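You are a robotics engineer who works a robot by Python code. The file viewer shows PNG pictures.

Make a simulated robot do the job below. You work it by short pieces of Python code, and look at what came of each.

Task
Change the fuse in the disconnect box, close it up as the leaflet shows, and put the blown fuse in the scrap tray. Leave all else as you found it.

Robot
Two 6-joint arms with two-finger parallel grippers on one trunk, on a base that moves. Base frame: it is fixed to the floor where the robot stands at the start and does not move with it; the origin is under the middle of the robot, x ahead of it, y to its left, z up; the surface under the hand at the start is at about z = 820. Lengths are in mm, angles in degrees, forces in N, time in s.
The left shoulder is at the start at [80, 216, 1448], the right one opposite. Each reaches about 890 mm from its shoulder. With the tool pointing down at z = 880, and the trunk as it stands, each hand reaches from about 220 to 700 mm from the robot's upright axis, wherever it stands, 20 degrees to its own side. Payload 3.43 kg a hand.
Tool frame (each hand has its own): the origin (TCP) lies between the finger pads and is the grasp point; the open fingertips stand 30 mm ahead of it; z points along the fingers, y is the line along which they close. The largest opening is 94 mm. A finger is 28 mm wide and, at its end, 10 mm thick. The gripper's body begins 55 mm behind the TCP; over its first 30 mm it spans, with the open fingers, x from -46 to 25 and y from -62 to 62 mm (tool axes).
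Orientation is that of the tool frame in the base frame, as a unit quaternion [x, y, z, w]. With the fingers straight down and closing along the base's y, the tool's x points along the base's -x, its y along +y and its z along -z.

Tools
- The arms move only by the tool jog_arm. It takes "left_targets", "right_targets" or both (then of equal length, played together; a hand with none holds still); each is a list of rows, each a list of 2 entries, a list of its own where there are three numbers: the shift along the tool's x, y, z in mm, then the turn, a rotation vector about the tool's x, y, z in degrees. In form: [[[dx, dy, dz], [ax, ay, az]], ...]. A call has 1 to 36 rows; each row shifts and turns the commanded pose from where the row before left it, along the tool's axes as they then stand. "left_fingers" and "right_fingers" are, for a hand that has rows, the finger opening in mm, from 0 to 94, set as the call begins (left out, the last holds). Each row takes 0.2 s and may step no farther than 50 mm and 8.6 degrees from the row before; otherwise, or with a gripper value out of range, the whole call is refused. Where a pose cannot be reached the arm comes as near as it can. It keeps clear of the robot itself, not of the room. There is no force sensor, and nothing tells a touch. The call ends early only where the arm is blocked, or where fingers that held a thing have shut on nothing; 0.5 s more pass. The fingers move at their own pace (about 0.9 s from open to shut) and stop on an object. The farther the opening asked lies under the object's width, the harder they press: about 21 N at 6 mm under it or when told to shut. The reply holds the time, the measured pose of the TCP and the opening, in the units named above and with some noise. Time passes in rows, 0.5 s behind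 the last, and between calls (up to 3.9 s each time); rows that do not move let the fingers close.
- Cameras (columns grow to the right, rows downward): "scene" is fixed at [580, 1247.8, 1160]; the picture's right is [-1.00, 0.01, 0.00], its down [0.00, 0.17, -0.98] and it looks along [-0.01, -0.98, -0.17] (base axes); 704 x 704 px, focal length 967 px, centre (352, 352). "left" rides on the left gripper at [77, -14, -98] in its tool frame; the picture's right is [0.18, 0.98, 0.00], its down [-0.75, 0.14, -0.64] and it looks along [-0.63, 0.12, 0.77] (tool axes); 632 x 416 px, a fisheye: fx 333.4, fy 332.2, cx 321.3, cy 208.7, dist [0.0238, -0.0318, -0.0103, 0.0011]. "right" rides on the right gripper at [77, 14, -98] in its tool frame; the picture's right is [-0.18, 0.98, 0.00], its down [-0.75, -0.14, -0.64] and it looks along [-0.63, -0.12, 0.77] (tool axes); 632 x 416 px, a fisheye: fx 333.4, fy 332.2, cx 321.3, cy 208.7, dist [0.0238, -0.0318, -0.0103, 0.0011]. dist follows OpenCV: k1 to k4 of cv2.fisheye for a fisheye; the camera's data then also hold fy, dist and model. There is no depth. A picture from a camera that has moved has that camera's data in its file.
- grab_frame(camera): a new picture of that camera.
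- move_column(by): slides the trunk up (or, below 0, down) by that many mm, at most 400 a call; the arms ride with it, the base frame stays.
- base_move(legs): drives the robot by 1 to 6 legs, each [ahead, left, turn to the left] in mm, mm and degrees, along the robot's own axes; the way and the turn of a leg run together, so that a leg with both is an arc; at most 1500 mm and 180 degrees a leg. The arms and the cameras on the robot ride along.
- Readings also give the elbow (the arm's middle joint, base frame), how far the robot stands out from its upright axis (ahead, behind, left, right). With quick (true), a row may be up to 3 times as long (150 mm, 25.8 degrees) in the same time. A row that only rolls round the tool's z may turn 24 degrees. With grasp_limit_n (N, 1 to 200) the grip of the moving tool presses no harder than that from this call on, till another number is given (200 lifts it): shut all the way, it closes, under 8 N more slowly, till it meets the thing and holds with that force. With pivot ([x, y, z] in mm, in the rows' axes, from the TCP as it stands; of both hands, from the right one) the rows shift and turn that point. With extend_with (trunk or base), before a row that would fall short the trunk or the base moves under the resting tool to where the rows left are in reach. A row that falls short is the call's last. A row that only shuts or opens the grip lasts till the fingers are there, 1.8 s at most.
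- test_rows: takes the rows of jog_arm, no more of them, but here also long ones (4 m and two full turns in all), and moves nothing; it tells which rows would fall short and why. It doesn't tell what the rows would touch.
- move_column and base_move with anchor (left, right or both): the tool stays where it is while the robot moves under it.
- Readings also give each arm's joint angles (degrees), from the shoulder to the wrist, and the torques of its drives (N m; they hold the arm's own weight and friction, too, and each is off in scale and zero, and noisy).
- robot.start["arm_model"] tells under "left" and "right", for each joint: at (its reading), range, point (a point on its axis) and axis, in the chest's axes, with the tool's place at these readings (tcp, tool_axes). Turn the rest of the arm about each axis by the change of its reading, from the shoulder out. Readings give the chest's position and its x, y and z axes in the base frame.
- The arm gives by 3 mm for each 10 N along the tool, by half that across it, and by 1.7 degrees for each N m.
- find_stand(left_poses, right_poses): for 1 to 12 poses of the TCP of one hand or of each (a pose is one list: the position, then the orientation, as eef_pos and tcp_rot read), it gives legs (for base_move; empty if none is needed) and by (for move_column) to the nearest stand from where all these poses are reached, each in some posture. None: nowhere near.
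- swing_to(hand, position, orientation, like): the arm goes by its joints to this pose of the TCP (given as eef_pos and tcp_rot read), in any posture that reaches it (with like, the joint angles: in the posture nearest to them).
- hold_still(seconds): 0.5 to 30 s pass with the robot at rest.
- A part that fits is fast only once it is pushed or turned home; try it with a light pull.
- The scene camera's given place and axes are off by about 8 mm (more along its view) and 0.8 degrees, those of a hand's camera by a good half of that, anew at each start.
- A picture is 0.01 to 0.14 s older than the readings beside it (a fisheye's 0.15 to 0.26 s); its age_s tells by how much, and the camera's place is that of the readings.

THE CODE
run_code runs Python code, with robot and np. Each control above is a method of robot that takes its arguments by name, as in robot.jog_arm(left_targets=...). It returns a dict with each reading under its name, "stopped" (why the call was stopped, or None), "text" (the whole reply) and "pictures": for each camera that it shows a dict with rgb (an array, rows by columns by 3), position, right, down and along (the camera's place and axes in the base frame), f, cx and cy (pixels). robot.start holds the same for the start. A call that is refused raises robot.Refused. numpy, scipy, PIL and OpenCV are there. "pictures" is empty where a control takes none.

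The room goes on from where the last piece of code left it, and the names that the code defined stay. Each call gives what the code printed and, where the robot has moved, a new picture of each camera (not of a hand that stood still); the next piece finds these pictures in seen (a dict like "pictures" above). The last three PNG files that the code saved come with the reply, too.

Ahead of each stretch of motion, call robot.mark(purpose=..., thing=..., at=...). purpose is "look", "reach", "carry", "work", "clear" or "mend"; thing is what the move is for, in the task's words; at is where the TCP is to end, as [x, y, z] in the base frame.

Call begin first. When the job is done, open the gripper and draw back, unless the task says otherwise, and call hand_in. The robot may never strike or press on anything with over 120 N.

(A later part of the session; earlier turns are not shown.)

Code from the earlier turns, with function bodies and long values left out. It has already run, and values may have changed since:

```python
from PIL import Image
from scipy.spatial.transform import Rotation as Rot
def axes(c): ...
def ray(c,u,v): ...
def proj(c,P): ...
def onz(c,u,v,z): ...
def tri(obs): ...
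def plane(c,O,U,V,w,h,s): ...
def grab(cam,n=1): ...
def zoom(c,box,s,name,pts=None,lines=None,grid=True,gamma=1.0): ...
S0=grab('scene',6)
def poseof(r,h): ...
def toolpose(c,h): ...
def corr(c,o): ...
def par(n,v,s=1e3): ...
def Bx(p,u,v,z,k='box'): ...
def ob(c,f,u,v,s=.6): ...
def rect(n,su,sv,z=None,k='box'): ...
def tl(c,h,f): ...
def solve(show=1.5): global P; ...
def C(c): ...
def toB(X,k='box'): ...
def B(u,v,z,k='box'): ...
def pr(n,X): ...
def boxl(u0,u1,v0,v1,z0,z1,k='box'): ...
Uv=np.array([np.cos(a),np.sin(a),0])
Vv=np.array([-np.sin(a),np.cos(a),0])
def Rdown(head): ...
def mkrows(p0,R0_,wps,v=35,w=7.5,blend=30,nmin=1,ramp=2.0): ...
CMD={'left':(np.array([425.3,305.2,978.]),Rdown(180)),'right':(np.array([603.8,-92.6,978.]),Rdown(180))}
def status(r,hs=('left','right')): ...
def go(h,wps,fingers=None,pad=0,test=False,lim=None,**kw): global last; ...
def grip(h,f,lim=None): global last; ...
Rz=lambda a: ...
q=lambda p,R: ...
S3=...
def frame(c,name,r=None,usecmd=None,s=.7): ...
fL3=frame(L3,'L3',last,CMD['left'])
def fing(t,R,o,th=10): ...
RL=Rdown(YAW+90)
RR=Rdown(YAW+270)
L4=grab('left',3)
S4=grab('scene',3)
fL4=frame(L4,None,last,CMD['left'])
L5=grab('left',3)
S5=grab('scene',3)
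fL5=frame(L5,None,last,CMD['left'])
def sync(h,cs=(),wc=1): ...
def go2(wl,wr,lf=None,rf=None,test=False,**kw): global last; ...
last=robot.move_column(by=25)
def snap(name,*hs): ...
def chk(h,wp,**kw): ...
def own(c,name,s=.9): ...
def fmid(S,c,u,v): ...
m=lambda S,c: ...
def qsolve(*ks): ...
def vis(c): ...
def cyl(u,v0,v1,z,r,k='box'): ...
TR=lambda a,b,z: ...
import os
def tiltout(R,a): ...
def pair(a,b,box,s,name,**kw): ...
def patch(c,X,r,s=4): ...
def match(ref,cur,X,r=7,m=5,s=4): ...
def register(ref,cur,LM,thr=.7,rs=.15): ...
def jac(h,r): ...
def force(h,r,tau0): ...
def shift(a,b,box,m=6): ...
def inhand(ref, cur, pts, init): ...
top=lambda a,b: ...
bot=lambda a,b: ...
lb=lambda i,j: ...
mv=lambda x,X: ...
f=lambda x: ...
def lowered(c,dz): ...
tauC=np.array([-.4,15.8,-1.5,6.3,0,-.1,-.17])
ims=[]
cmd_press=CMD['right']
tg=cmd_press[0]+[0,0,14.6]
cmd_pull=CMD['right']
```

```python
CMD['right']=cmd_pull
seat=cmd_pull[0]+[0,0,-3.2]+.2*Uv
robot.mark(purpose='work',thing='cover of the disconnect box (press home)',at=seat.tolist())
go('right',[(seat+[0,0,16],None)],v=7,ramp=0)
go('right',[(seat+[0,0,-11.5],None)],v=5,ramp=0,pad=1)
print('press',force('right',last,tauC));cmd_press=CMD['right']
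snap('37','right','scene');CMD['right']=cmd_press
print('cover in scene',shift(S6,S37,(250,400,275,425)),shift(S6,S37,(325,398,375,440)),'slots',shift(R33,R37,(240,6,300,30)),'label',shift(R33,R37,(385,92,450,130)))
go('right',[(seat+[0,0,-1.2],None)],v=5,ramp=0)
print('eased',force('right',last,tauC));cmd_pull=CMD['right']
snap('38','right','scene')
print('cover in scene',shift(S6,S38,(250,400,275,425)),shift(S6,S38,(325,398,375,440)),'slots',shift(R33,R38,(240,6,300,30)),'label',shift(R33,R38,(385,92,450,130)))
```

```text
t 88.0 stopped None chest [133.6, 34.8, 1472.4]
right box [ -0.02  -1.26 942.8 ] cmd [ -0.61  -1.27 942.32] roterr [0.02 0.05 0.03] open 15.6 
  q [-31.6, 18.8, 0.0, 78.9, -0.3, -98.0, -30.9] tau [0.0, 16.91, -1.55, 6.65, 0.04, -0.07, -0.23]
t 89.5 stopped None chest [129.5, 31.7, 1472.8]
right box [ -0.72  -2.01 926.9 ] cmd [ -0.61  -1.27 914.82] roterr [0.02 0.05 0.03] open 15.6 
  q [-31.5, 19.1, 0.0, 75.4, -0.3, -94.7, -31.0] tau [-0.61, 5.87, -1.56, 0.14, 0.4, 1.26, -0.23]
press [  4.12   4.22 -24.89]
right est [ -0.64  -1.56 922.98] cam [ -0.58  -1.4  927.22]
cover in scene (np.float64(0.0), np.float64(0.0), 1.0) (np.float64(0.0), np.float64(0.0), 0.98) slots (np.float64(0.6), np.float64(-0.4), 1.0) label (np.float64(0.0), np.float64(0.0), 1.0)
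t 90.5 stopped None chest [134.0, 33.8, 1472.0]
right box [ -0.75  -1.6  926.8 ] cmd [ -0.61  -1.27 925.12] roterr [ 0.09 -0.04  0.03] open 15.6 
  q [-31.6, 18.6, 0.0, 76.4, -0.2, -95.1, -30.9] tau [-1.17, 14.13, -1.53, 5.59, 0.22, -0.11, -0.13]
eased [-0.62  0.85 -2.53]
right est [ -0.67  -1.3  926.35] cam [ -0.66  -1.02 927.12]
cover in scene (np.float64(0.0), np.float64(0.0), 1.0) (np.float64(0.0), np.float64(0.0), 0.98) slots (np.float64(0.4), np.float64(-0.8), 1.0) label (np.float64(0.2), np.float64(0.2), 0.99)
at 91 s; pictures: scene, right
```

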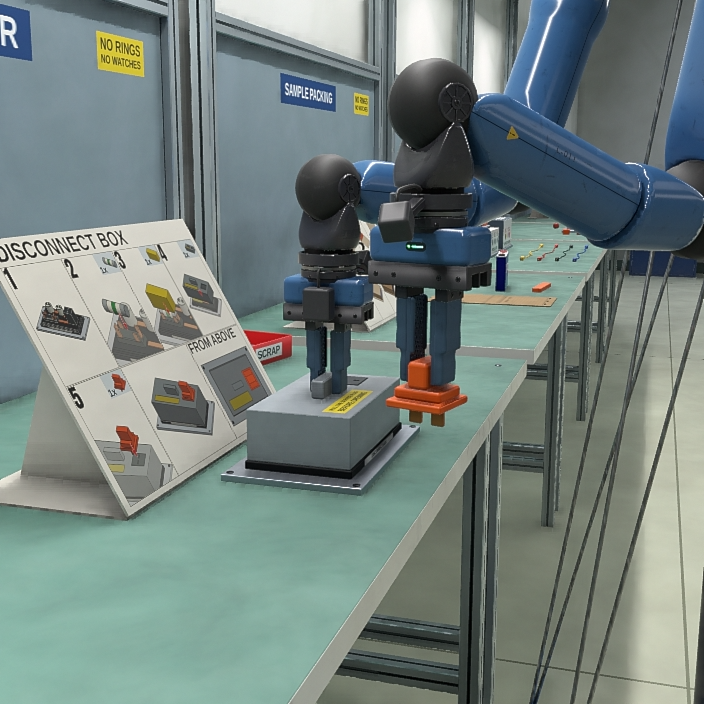

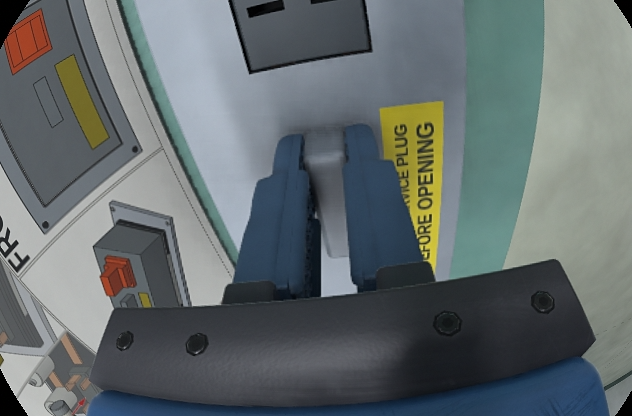

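```python
CMD['right']=cmd_pull
REST=B(0,-290,990)
robot.mark(purpose='clear',thing='cover of the disconnect box',at=REST.tolist())
grip('right',60); sync('right'); sync('left')
PL=fL4['tool'][0]; print('plug ref',toB(PL))
p0=CMD['right'][0]
b,eb=mkrows(*CMD['right'],[(p0+[0,0,52],RR,25),(REST,RR,45)],blend=24)
a,ea=mkrows(*CMD['left'],[(PL+[0,0,54],RL,42),(PL+[0,0,23],RL,14)],blend=15)
Z=[[[0,0,0],[0,0,0]]]
a=Z*4+a+Z*2; b=b+Z*(len(a)-len(b))
t=robot.test_rows(left_targets=a,right_targets=b)['text'];print(len(a),t);assert 'every row' in t
robot.mark(purpose='carry',thing='service plug',at=PL.tolist())
last=robot.jog_arm(left_targets=a,right_targets=b);CMD['left']=ea;CMD['right']=eb;status(last)
tauL=np.array(last['left_joint torques'])
snap('39','left','scene','right')
print('cover in scene',shift(S6,S39,(250,400,275,425)),shift(S6,S39,(325,398,375,440)),'plug in hand',shift(L4,L39,(275,85,385,135)),shift(L5,L39,(275,85,385,135)))
c=C(fL4)
LMp=[(onz(c,u,v,z),r) for u,v,z,r in [(231,21,895,5),(290,29,895,5),(350,35,916,6),(203,177,895,4),(463,210,823,6),(531,62,823,6)]]
register(fL4,L39,LMp);register(fL4,fL5,LMp);register(fL4,fL3,LMp)
zoom(C(S39),(300,310,390,400),13,'a.png',gamma=.8)
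pair(L4,L39,(190,0,450,200),3,'b.png')
```

```text
t 91.7 stopped None chest [133.7, 34.1, 1472.1]
right box [  0.19  -2.87 925.9 ] cmd [ -0.61  -1.27 925.12] roterr [ 0.22 -0.23  0.12] open 59.3 
  q [-31.5, 18.6, 0.0, 76.3, -0.2, -94.8, -30.8] tau [-0.66, 12.59, -1.5, 5.2, 0.17, -0.46, -0.29]
plug ref [ -0.74 -66.52 948.05]
19 every row is in reach
t 95.6 stopped None chest [133.8, 33.5, 1472.2]
left box [ -1.1  -65.54 971.4 ] cmd [ -0.74 -66.52 971.05] roterr [ 0.    0.   -0.39] open 19.5 
  q [-33.1, 14.6, 0.0, 90.1, 0.0, -104.7, -84.0] tau [0.62, 13.57, 0.42, 8.71, 0.04, -0.02, -0.23]
right box [   0.13 -290.58  989.9 ] cmd [   0. -290.  990.] roterr [-0.13  0.19  0.11] open 59.4 
  q [2.1, -11.8, 0.0, 123.9, -0.1, -112.3, -64.5] tau [-0.25, 5.06, -1.4, 5.96, 0.02, -0.08, -0.18]
left est [ -0.86 -65.4  971.14] cam [ -0.74 -64.14 970.96]
right est [   0.45 -290.01  989.99] cam [   1.21 -289.44  990.07]
cover in scene (np.float64(0.2), np.float64(0.2), 1.0) (np.float64(0.4), np.float64(0.0), 0.98) plug in hand (np.float64(-0.2), np.float64(0.0), 0.85) (np.float64(5.8), np.float64(1.2), 0.81)
  lm [-48.81 -19.53 895.  ] [-1.   0.6] 0.98
  lm [-23.4  -19.72 895.  ] [-1.08  0.65] 0.99
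  lm [ -0.81 -14.06 916.  ] [-1.07  0.59] 0.99
  lm [ -58.65 -103.79  895.  ] [-0.41  0.31] 0.96
  lm [ 146.53 -148.57  823.  ] [-1.8   1.23] 0.99
  lm [142.3   -5.49 823.  ] [-1.27  0.  ] 0.99
rms 0.38439258487574013 pose [  0.03 -65.53 971.61] rel to ref [ 0.77  0.99 23.56] rot [ 0.06 -0.03 -0.19]
  lm [-48.81 -19.53 895.  ] [ 0.55 -0.99] 0.94
  lm [-23.4  -19.72 895.  ] [ 0.46 -0.68] 0.99
  lm [ -0.81 -14.06 916.  ] [ 0.57 -0.76] 0.99
  lm [ -58.65 -103.79  895.  ] [ 0.64 -0.98] 0.95
  lm [ 146.53 -148.57  823.  ] [-3.19  3.03] 0.96
  lm [142.3   -5.49 823.  ] [-2.59 -0.46] 0.96
rms 0.4785147985348186 pose [ -2.88 -66.67 999.6 ] rel to ref [-2.14 -0.15 51.55] rot [-0.63 -0.    0.06]
  lm [-48.81 -19.53 895.  ] [ 1.88 -1.3 ] 0.93
  lm [-23.4  -19.72 895.  ] [ 1.71 -1.67] 0.99
  lm [ -0.81 -14.06 916.  ] [ 1.91 -2.42] 0.99
  lm [ -58.65 -103.79  895.  ] [-1.62 -0.16] 0.72
  lm [ 146.53 -148.57  823.  ] [-4.18 -1.89] 0.91
  lm [142.3   -5.49 823.  ] None 0.0
rms 1.022795647187564 pose [ -2.3  -61.47 985.46] rel to ref [-1.56  5.05 37.41] rot [-0.25 -0.51 -1.16]
at 96 s; pictures: scene, right, left, a.png, b.png
```

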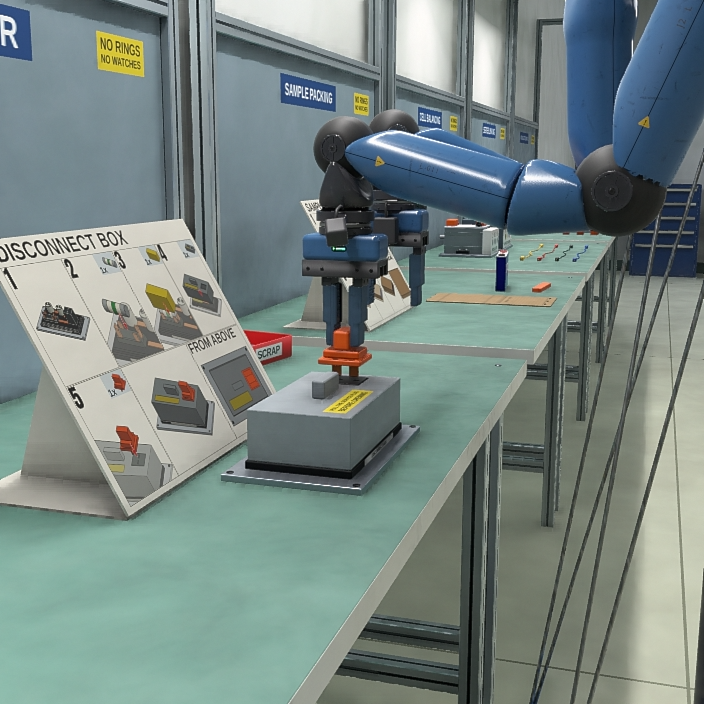

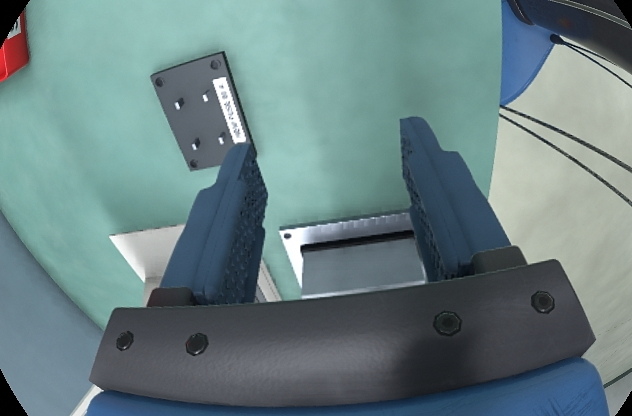

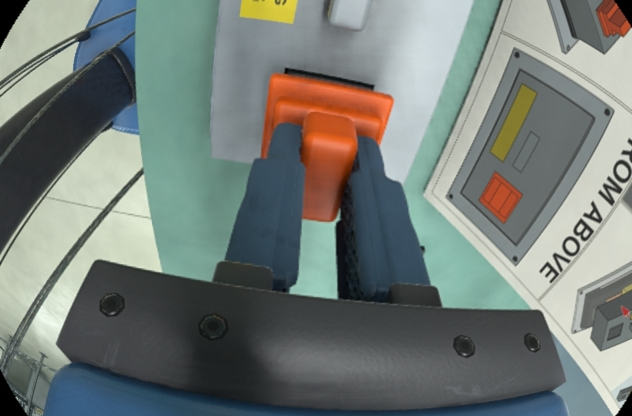

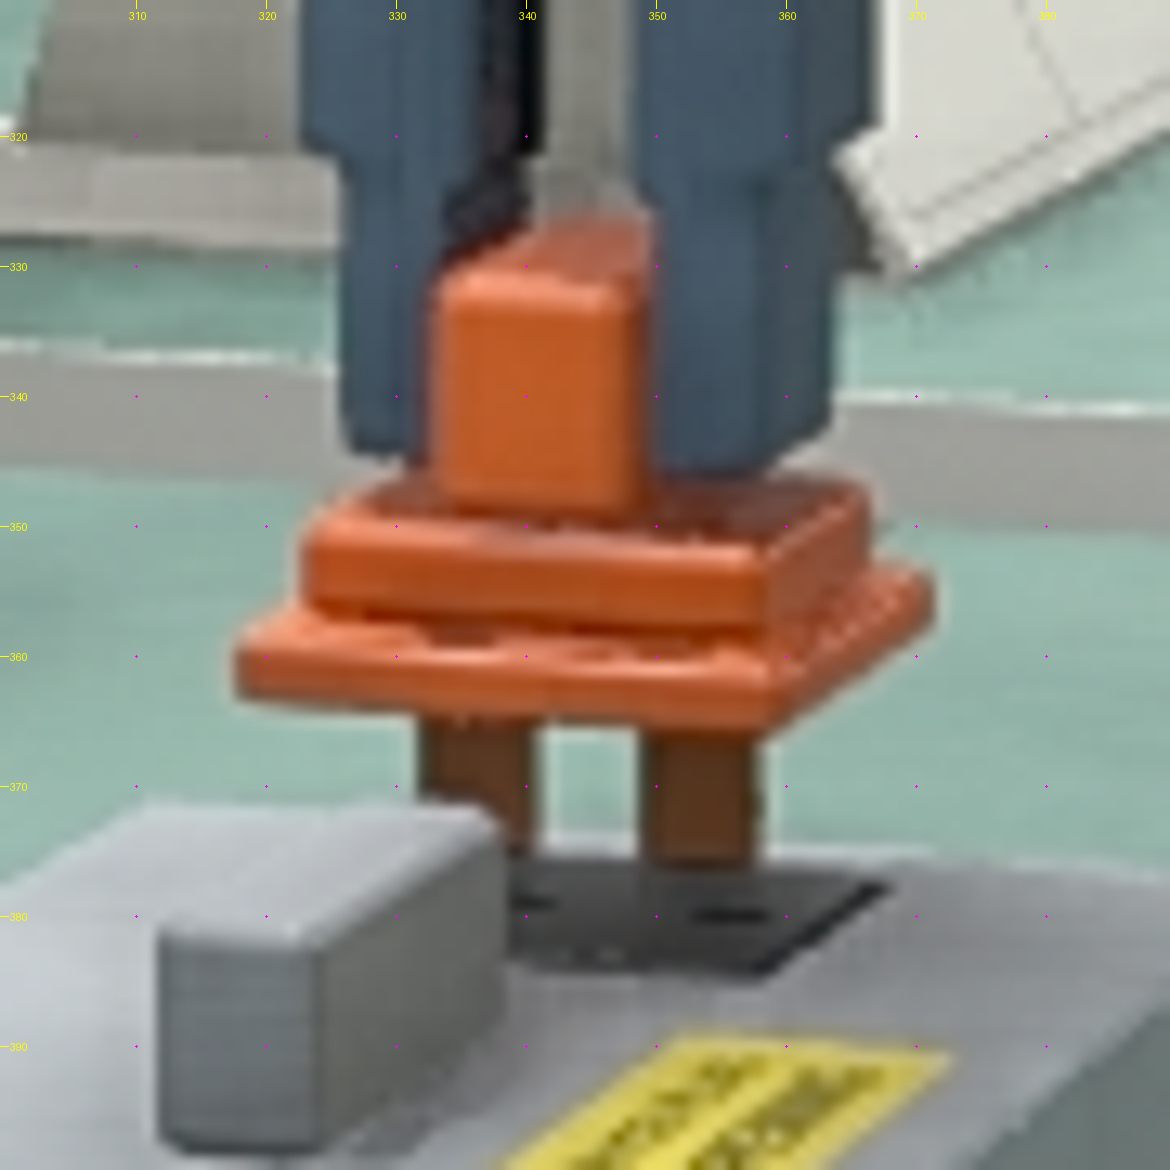

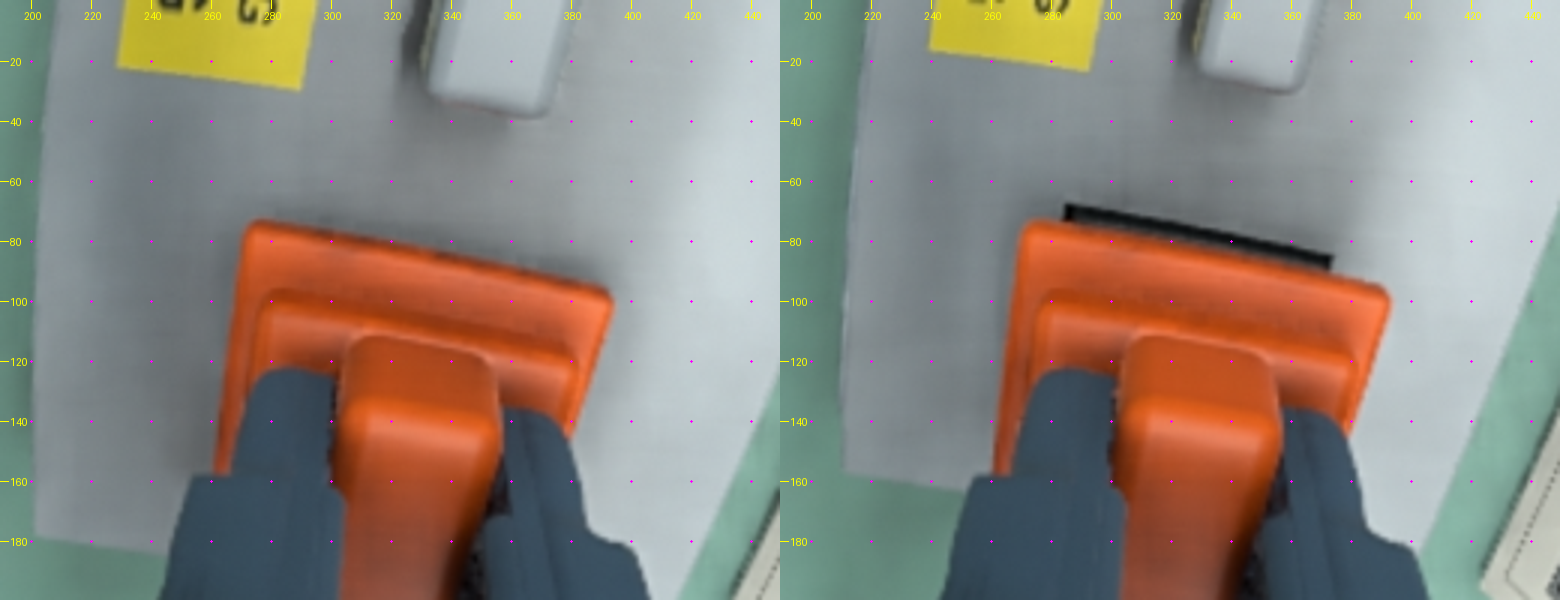

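```python
p0=CMD['left'][0]-.6*Uv-.8*Vv
Rp=CMD['left'][1]@Rot.from_rotvec([0,0,np.radians(.19)]).as_matrix()
robot.mark(purpose='work',thing='service plug',at=(p0+[0,0,-23.3]).tolist())
go('left',[(p0+[0,0,-1.5],Rp,2),(p0+[0,0,-10],Rp,4.5)],ramp=0,blend=.5)
F=force('left',last,tauL);print('entry',F)
if F[2]>-5:
    go('left',[(p0+[0,0,-29.5],Rp,5)],ramp=0,pad=1)
    print('press',force('left',last,tauL))
cmd_press=CMD['left']
snap('40','left','scene')
print('plug in scene',shift(S4,S40,(340,367,374,386)),shift(S4,S40,(320,345,352,372)),'label',shift(L4,L40,(222,8,300,36)))
pair(S4,S40,(305,330,385,400),10,'a.png',gamma=.8)
pair(L4,L40,(190,0,450,200),3,'b.png')
```

```text
t 96.6 stopped None chest [132.9, 34.2, 1473.2]
left box [ -0.29 -66.75 961.1 ] cmd [ -1.46 -66.2  961.14] roterr [ 0.01 -0.28  0.23] open 19.5 
  q [-33.0, 14.2, 0.0, 88.8, 0.3, -102.9, -84.5] tau [0.81, 11.8, 0.36, 7.22, -0.62, -0.12, -0.16]
entry [ 1.08  2.38 -4.21]
t 98.0 stopped None chest [131.7, 33.4, 1472.0]
left box [ -1.02 -67.09 948.3 ] cmd [ -1.46 -66.2  941.64] roterr [-0.35  0.02  0.07] open 19.5 
  q [-33.2, 14.1, 0.0, 86.5, 0.0, -100.4, -84.3] tau [0.68, 5.8, 0.67, 2.76, -0.23, 0.19, -0.2]
press [  1.41   0.33 -19.12]
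left est [ -1.13 -66.23 945.78] cam [ -0.92 -65.39 947.4 ]
plug in scene (np.float64(0.0), np.float64(0.2), 0.97) (np.float64(-0.2), np.float64(0.2), 0.98) label (np.float64(-2.8), np.float64(-1.0), 1.0)
at 98 s; pictures: scene, left, a.png, b.png
```

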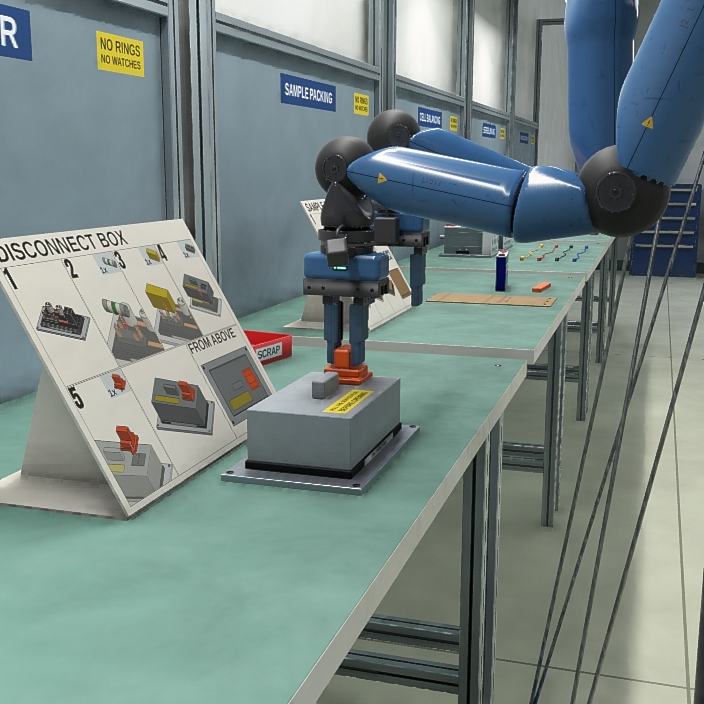

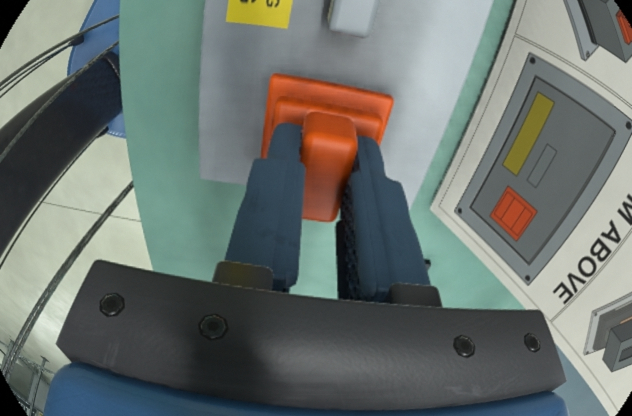

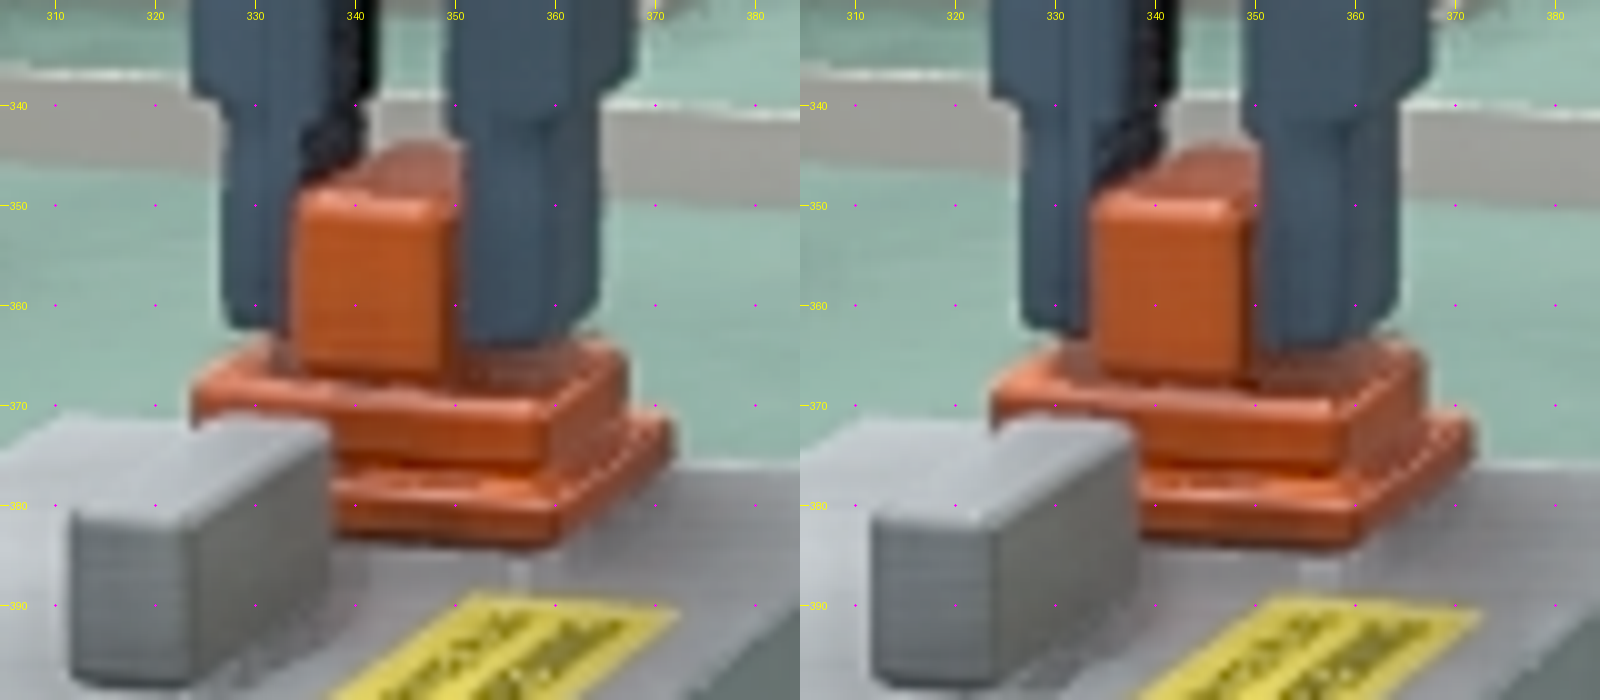

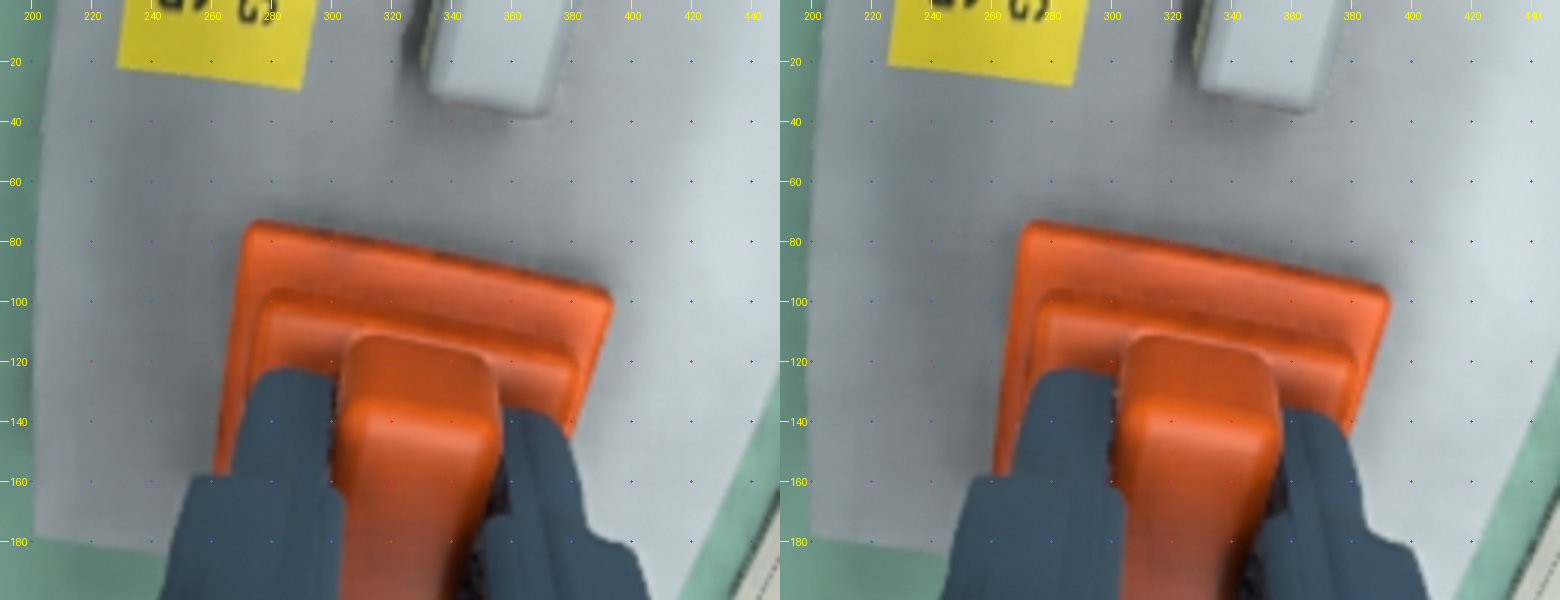

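```python
CMD['left']=cmd_press
tg=cmd_press[0]+[0,0,7.7]
robot.mark(purpose='work',thing='service plug (light pull)',at=tg.tolist())
go('left',[(tg,None)],v=3,ramp=0,pad=1)
cmd_pull=CMD['left']
print('pull',force('left',last,tauL))
snap('41','left','scene')
print('plug in scene',shift(S40,S41,(340,367,374,386)),shift(S40,S41,(320,345,352,372)),'label',shift(L40,L41,(222,8,300,36)))
```

```text
t 98.9 stopped None chest [133.3, 32.8, 1473.1]
left box [ -0.86 -66.93 948.2 ] cmd [ -1.46 -66.2  949.34] roterr [-0.12 -0.1   0.07] open 19.5 
  q [-33.1, 14.0, 0.0, 86.9, 0.2, -100.7, -84.4] tau [2.36, 11.37, 0.44, 7.97, -0.81, -0.24, -0.24]
pull [ 1.21  3.72 -2.19]
left est [ -1.28 -66.37 948.24] cam [ -1.52 -65.98 947.2 ]
plug in scene (np.float64(0.0), np.float64(0.0), 0.99) (np.float64(0.0), np.float64(0.0), 0.99) label (np.float64(-0.2), np.float64(0.2), 1.0)
at 99 s; pictures: scene
```

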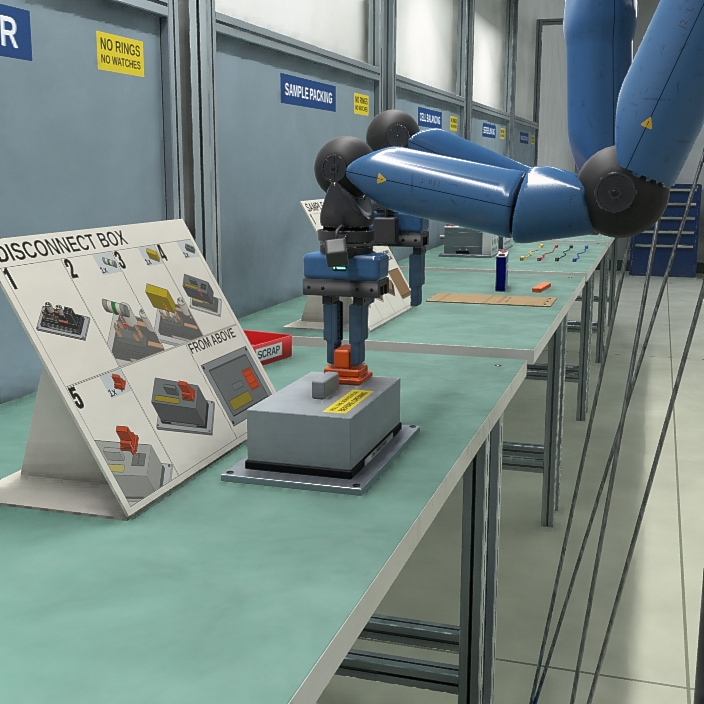

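```python
CMD['left']=cmd_pull
go('left',[(cmd_pull[0]+Rz(9.55)@np.array([-.1,-.8,1.8]),None)],v=1.5,ramp=0,pad=1)
cmd_pull=CMD['left']
print('pull',force('left',last,tauL),force('left',last,np.array([.4,13.0,.5,8.4,.03,0,-.18])))
snap('42','left','scene')
print('plug in scene',shift(S40,S42,(340,367,374,386)),shift(S40,S42,(320,345,352,372)),'label',shift(L40,L42,(222,8,300,36)))
```

```text
t 99.6 stopped None chest [132.6, 33.3, 1473.4]
left box [ -0.86 -66.93 948.3 ] cmd [ -1.18 -66.96 951.14] roterr [-0.15 -0.26  0.07] open 19.5 
  q [-33.2, 14.0, 0.0, 86.9, 0.2, -100.7, -84.4] tau [2.15, 13.44, 0.48, 9.06, -0.73, -0.51, -0.23]
pull [0.08 4.04 2.45] [0.03 4.1  3.56]
left est [ -1.18 -66.62 948.88] cam [ -1.49 -65.97 947.2 ]
plug in scene (np.float64(0.0), np.float64(0.0), 0.99) (np.float64(0.0), np.float64(0.0), 0.99) label (np.float64(-0.2), np.float64(0.2), 1.0)
at 100 s; pictures: scene
```

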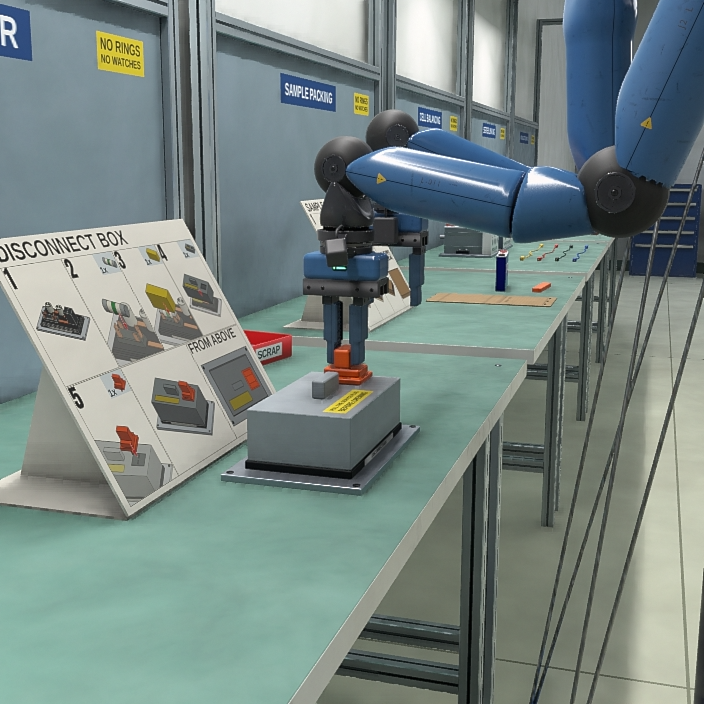

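```python
CMD['left']=cmd_pull
go('left',[(cmd_pull[0]+Rz(9.55)@np.array([0,-1.3,.7]),None)],v=1.5,ramp=0,pad=1)
cmd_pull=CMD['left']
print('pull',force('left',last,tauL),force('left',last,np.array([.4,13.0,.5,8.4,.03,0,-.18])))
snap('43','left','scene')
print('plug in scene',shift(S40,S43,(340,367,374,386)),shift(S40,S43,(320,345,352,372)),'label',shift(L40,L43,(222,8,300,36)))
```

```text
t 100.4 stopped None chest [133.6, 34.0, 1473.2]
left box [ -0.77 -67.22 948.3 ] cmd [ -0.58 -68.11 951.84] roterr [-0.03 -0.03  0.07] open 19.5 
  q [-33.4, 14.1, 0.0, 86.7, -0.1, -100.8, -84.2] tau [-0.26, 16.66, 0.55, 10.87, 0.12, -0.02, -0.19]
pull [-0.32 -0.49  6.82] [-0.36 -0.42  7.94]
left est [ -0.5  -67.11 948.72] cam [ -0.16 -66.   946.03]
plug in scene (np.float64(0.0), np.float64(0.0), 0.99) (np.float64(0.0), np.float64(0.0), 0.99) label (np.float64(0.0), np.float64(0.0), 1.0)
at 100 s; pictures: scene
```

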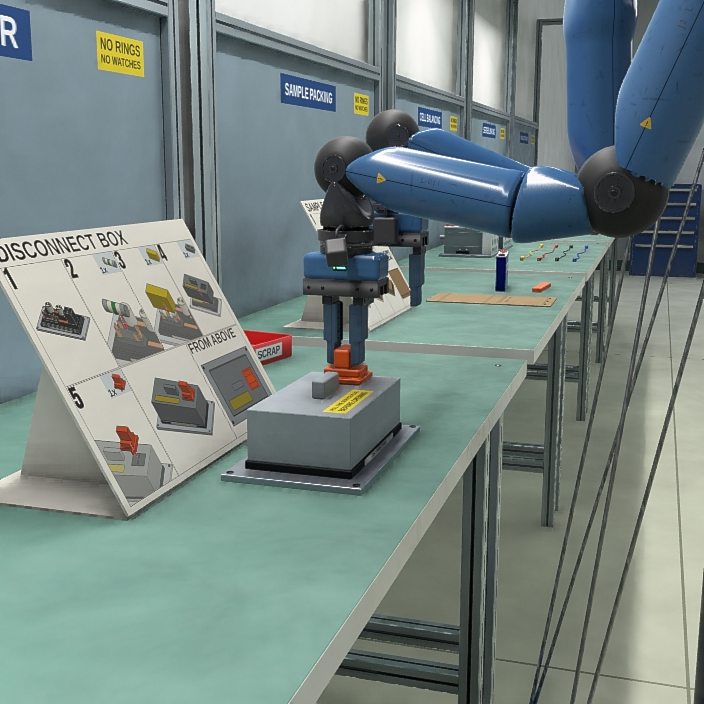

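```python
CMD['left']=cmd_pull
END=B(-150,150,1005)
robot.mark(purpose='clear',thing='service plug',at=END.tolist())
go('left',[(cmd_pull[0]+[0,0,-2.2],None)],v=3,ramp=0,pad=2,fingers=70)
assert last['left_opening']>40
sync('left');p0=CMD['left'][0]
wp=[(p0+[0,0,55],RL,25),(END,RL,40)]
chk('left',wp,blend=22)
go('left',wp,blend=22)
snap('44','left','scene','right')
print('plug',shift(S0,S44,(340,367,374,386)),'cover',shift(S0,S44,(250,400,275,425)),shift(S0,S44,(325,398,375,474)),'tray',shift(S0,S44,(258,330,295,364)),'leaflet',shift(S0,S44,(60,380,200,520)))
pair(S0,S44,(215,320,430,500),4,'a.png')
```

```text
t 101.3 stopped None chest [133.1, 33.7, 1473.3]
left box [  0.77 -68.4  948.5 ] cmd [ -0.58 -68.11 949.64] roterr [0.06 0.04 0.07] open 70.1 
  q [-33.5, 14.4, 0.0, 86.3, -0.2, -100.7, -84.1] tau [0.4, 12.42, 0.47, 8.67, 0.07, -0.02, -0.23]
11 every row is in reach
t 103.9 stopped None chest [132.0, 33.8, 1473.0]
left box [-149.55  149.81 1006.1 ] cmd [-150.  150. 1005.] roterr [-0.19 -0.13  0.02] open 70.1 
  q [3.0, -0.2, 0.0, 115.1, 0.3, -114.9, -120.5] tau [0.11, 8.35, 0.68, 8.08, -0.01, 0.04, -0.2]
left est [-149.82  149.95 1004.99] cam [-149.91  150.05 1003.86]
right est [   0.6  -289.29  990.16] cam [   0.89 -288.87  990.7 ]
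plug (np.float64(0.2), np.float64(0.0), 0.97) cover (np.float64(0.4), np.float64(0.0), 1.0) (np.float64(0.2), np.float64(0.2), 0.99) tray (np.float64(1.0), np.float64(0.2), 0.97) leaflet (np.float64(0.0), np.float64(0.0), 1.0)
at 104 s; pictures: scene, left, a.png
```

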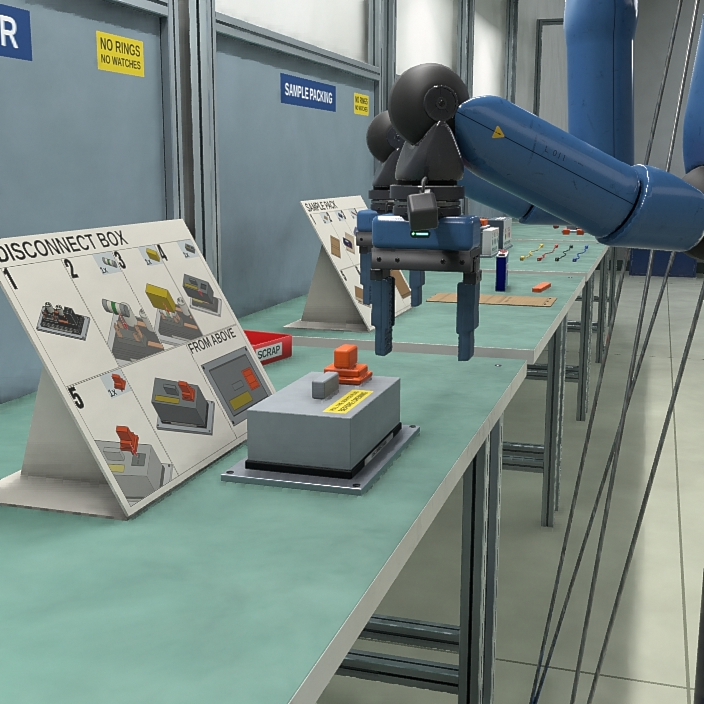

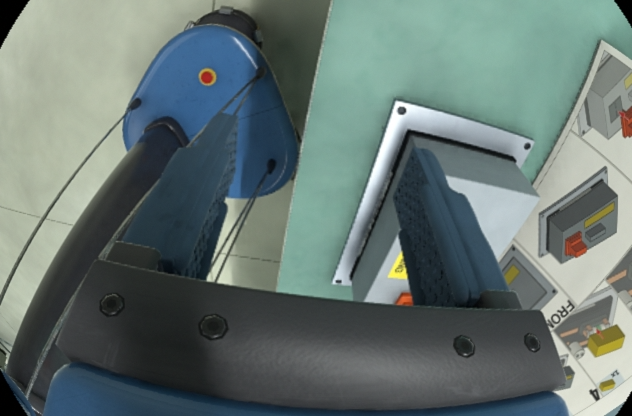

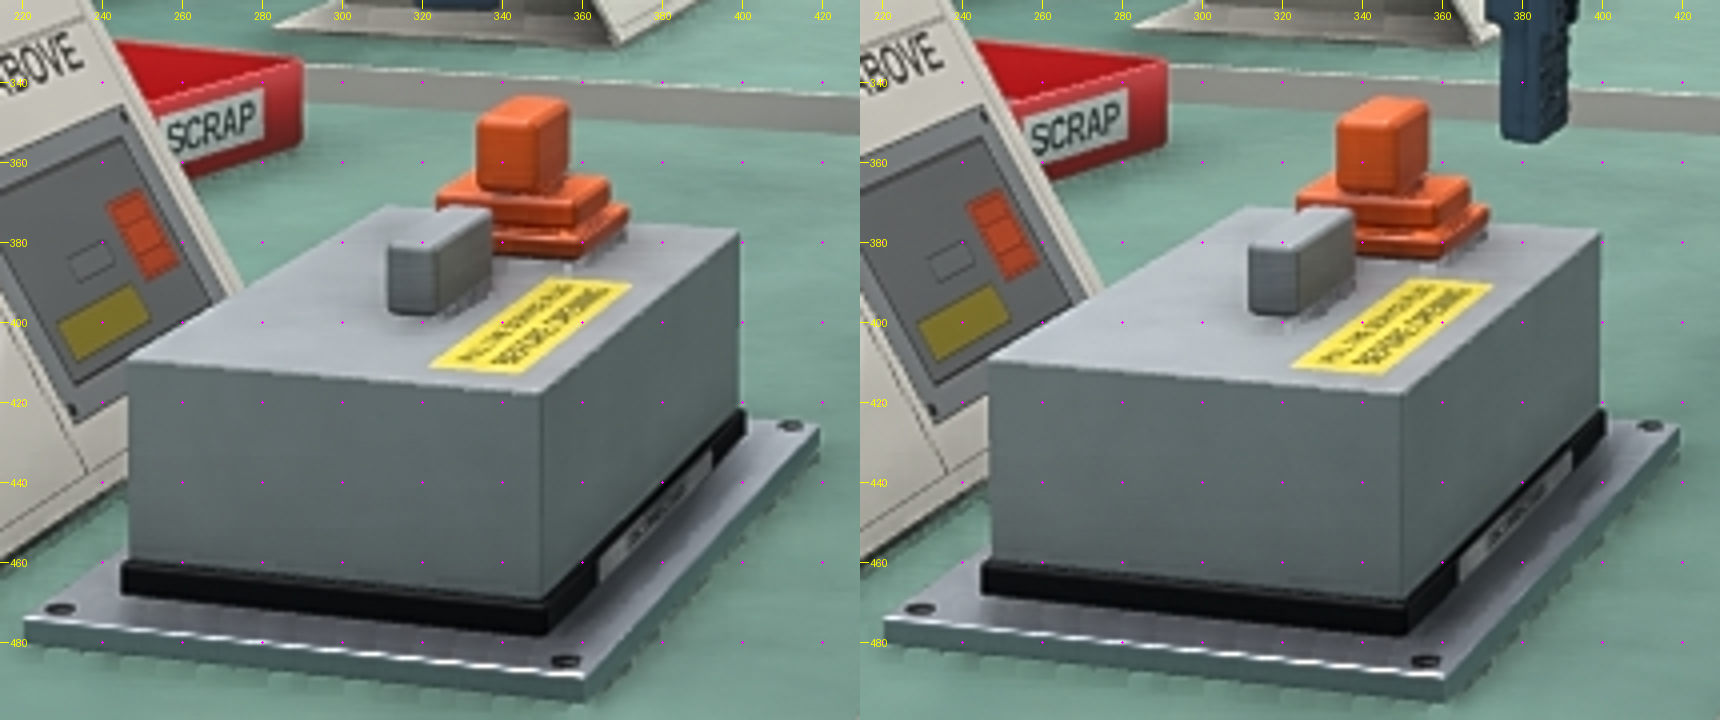

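Request:
hand_in()

```text
Handed in.
```

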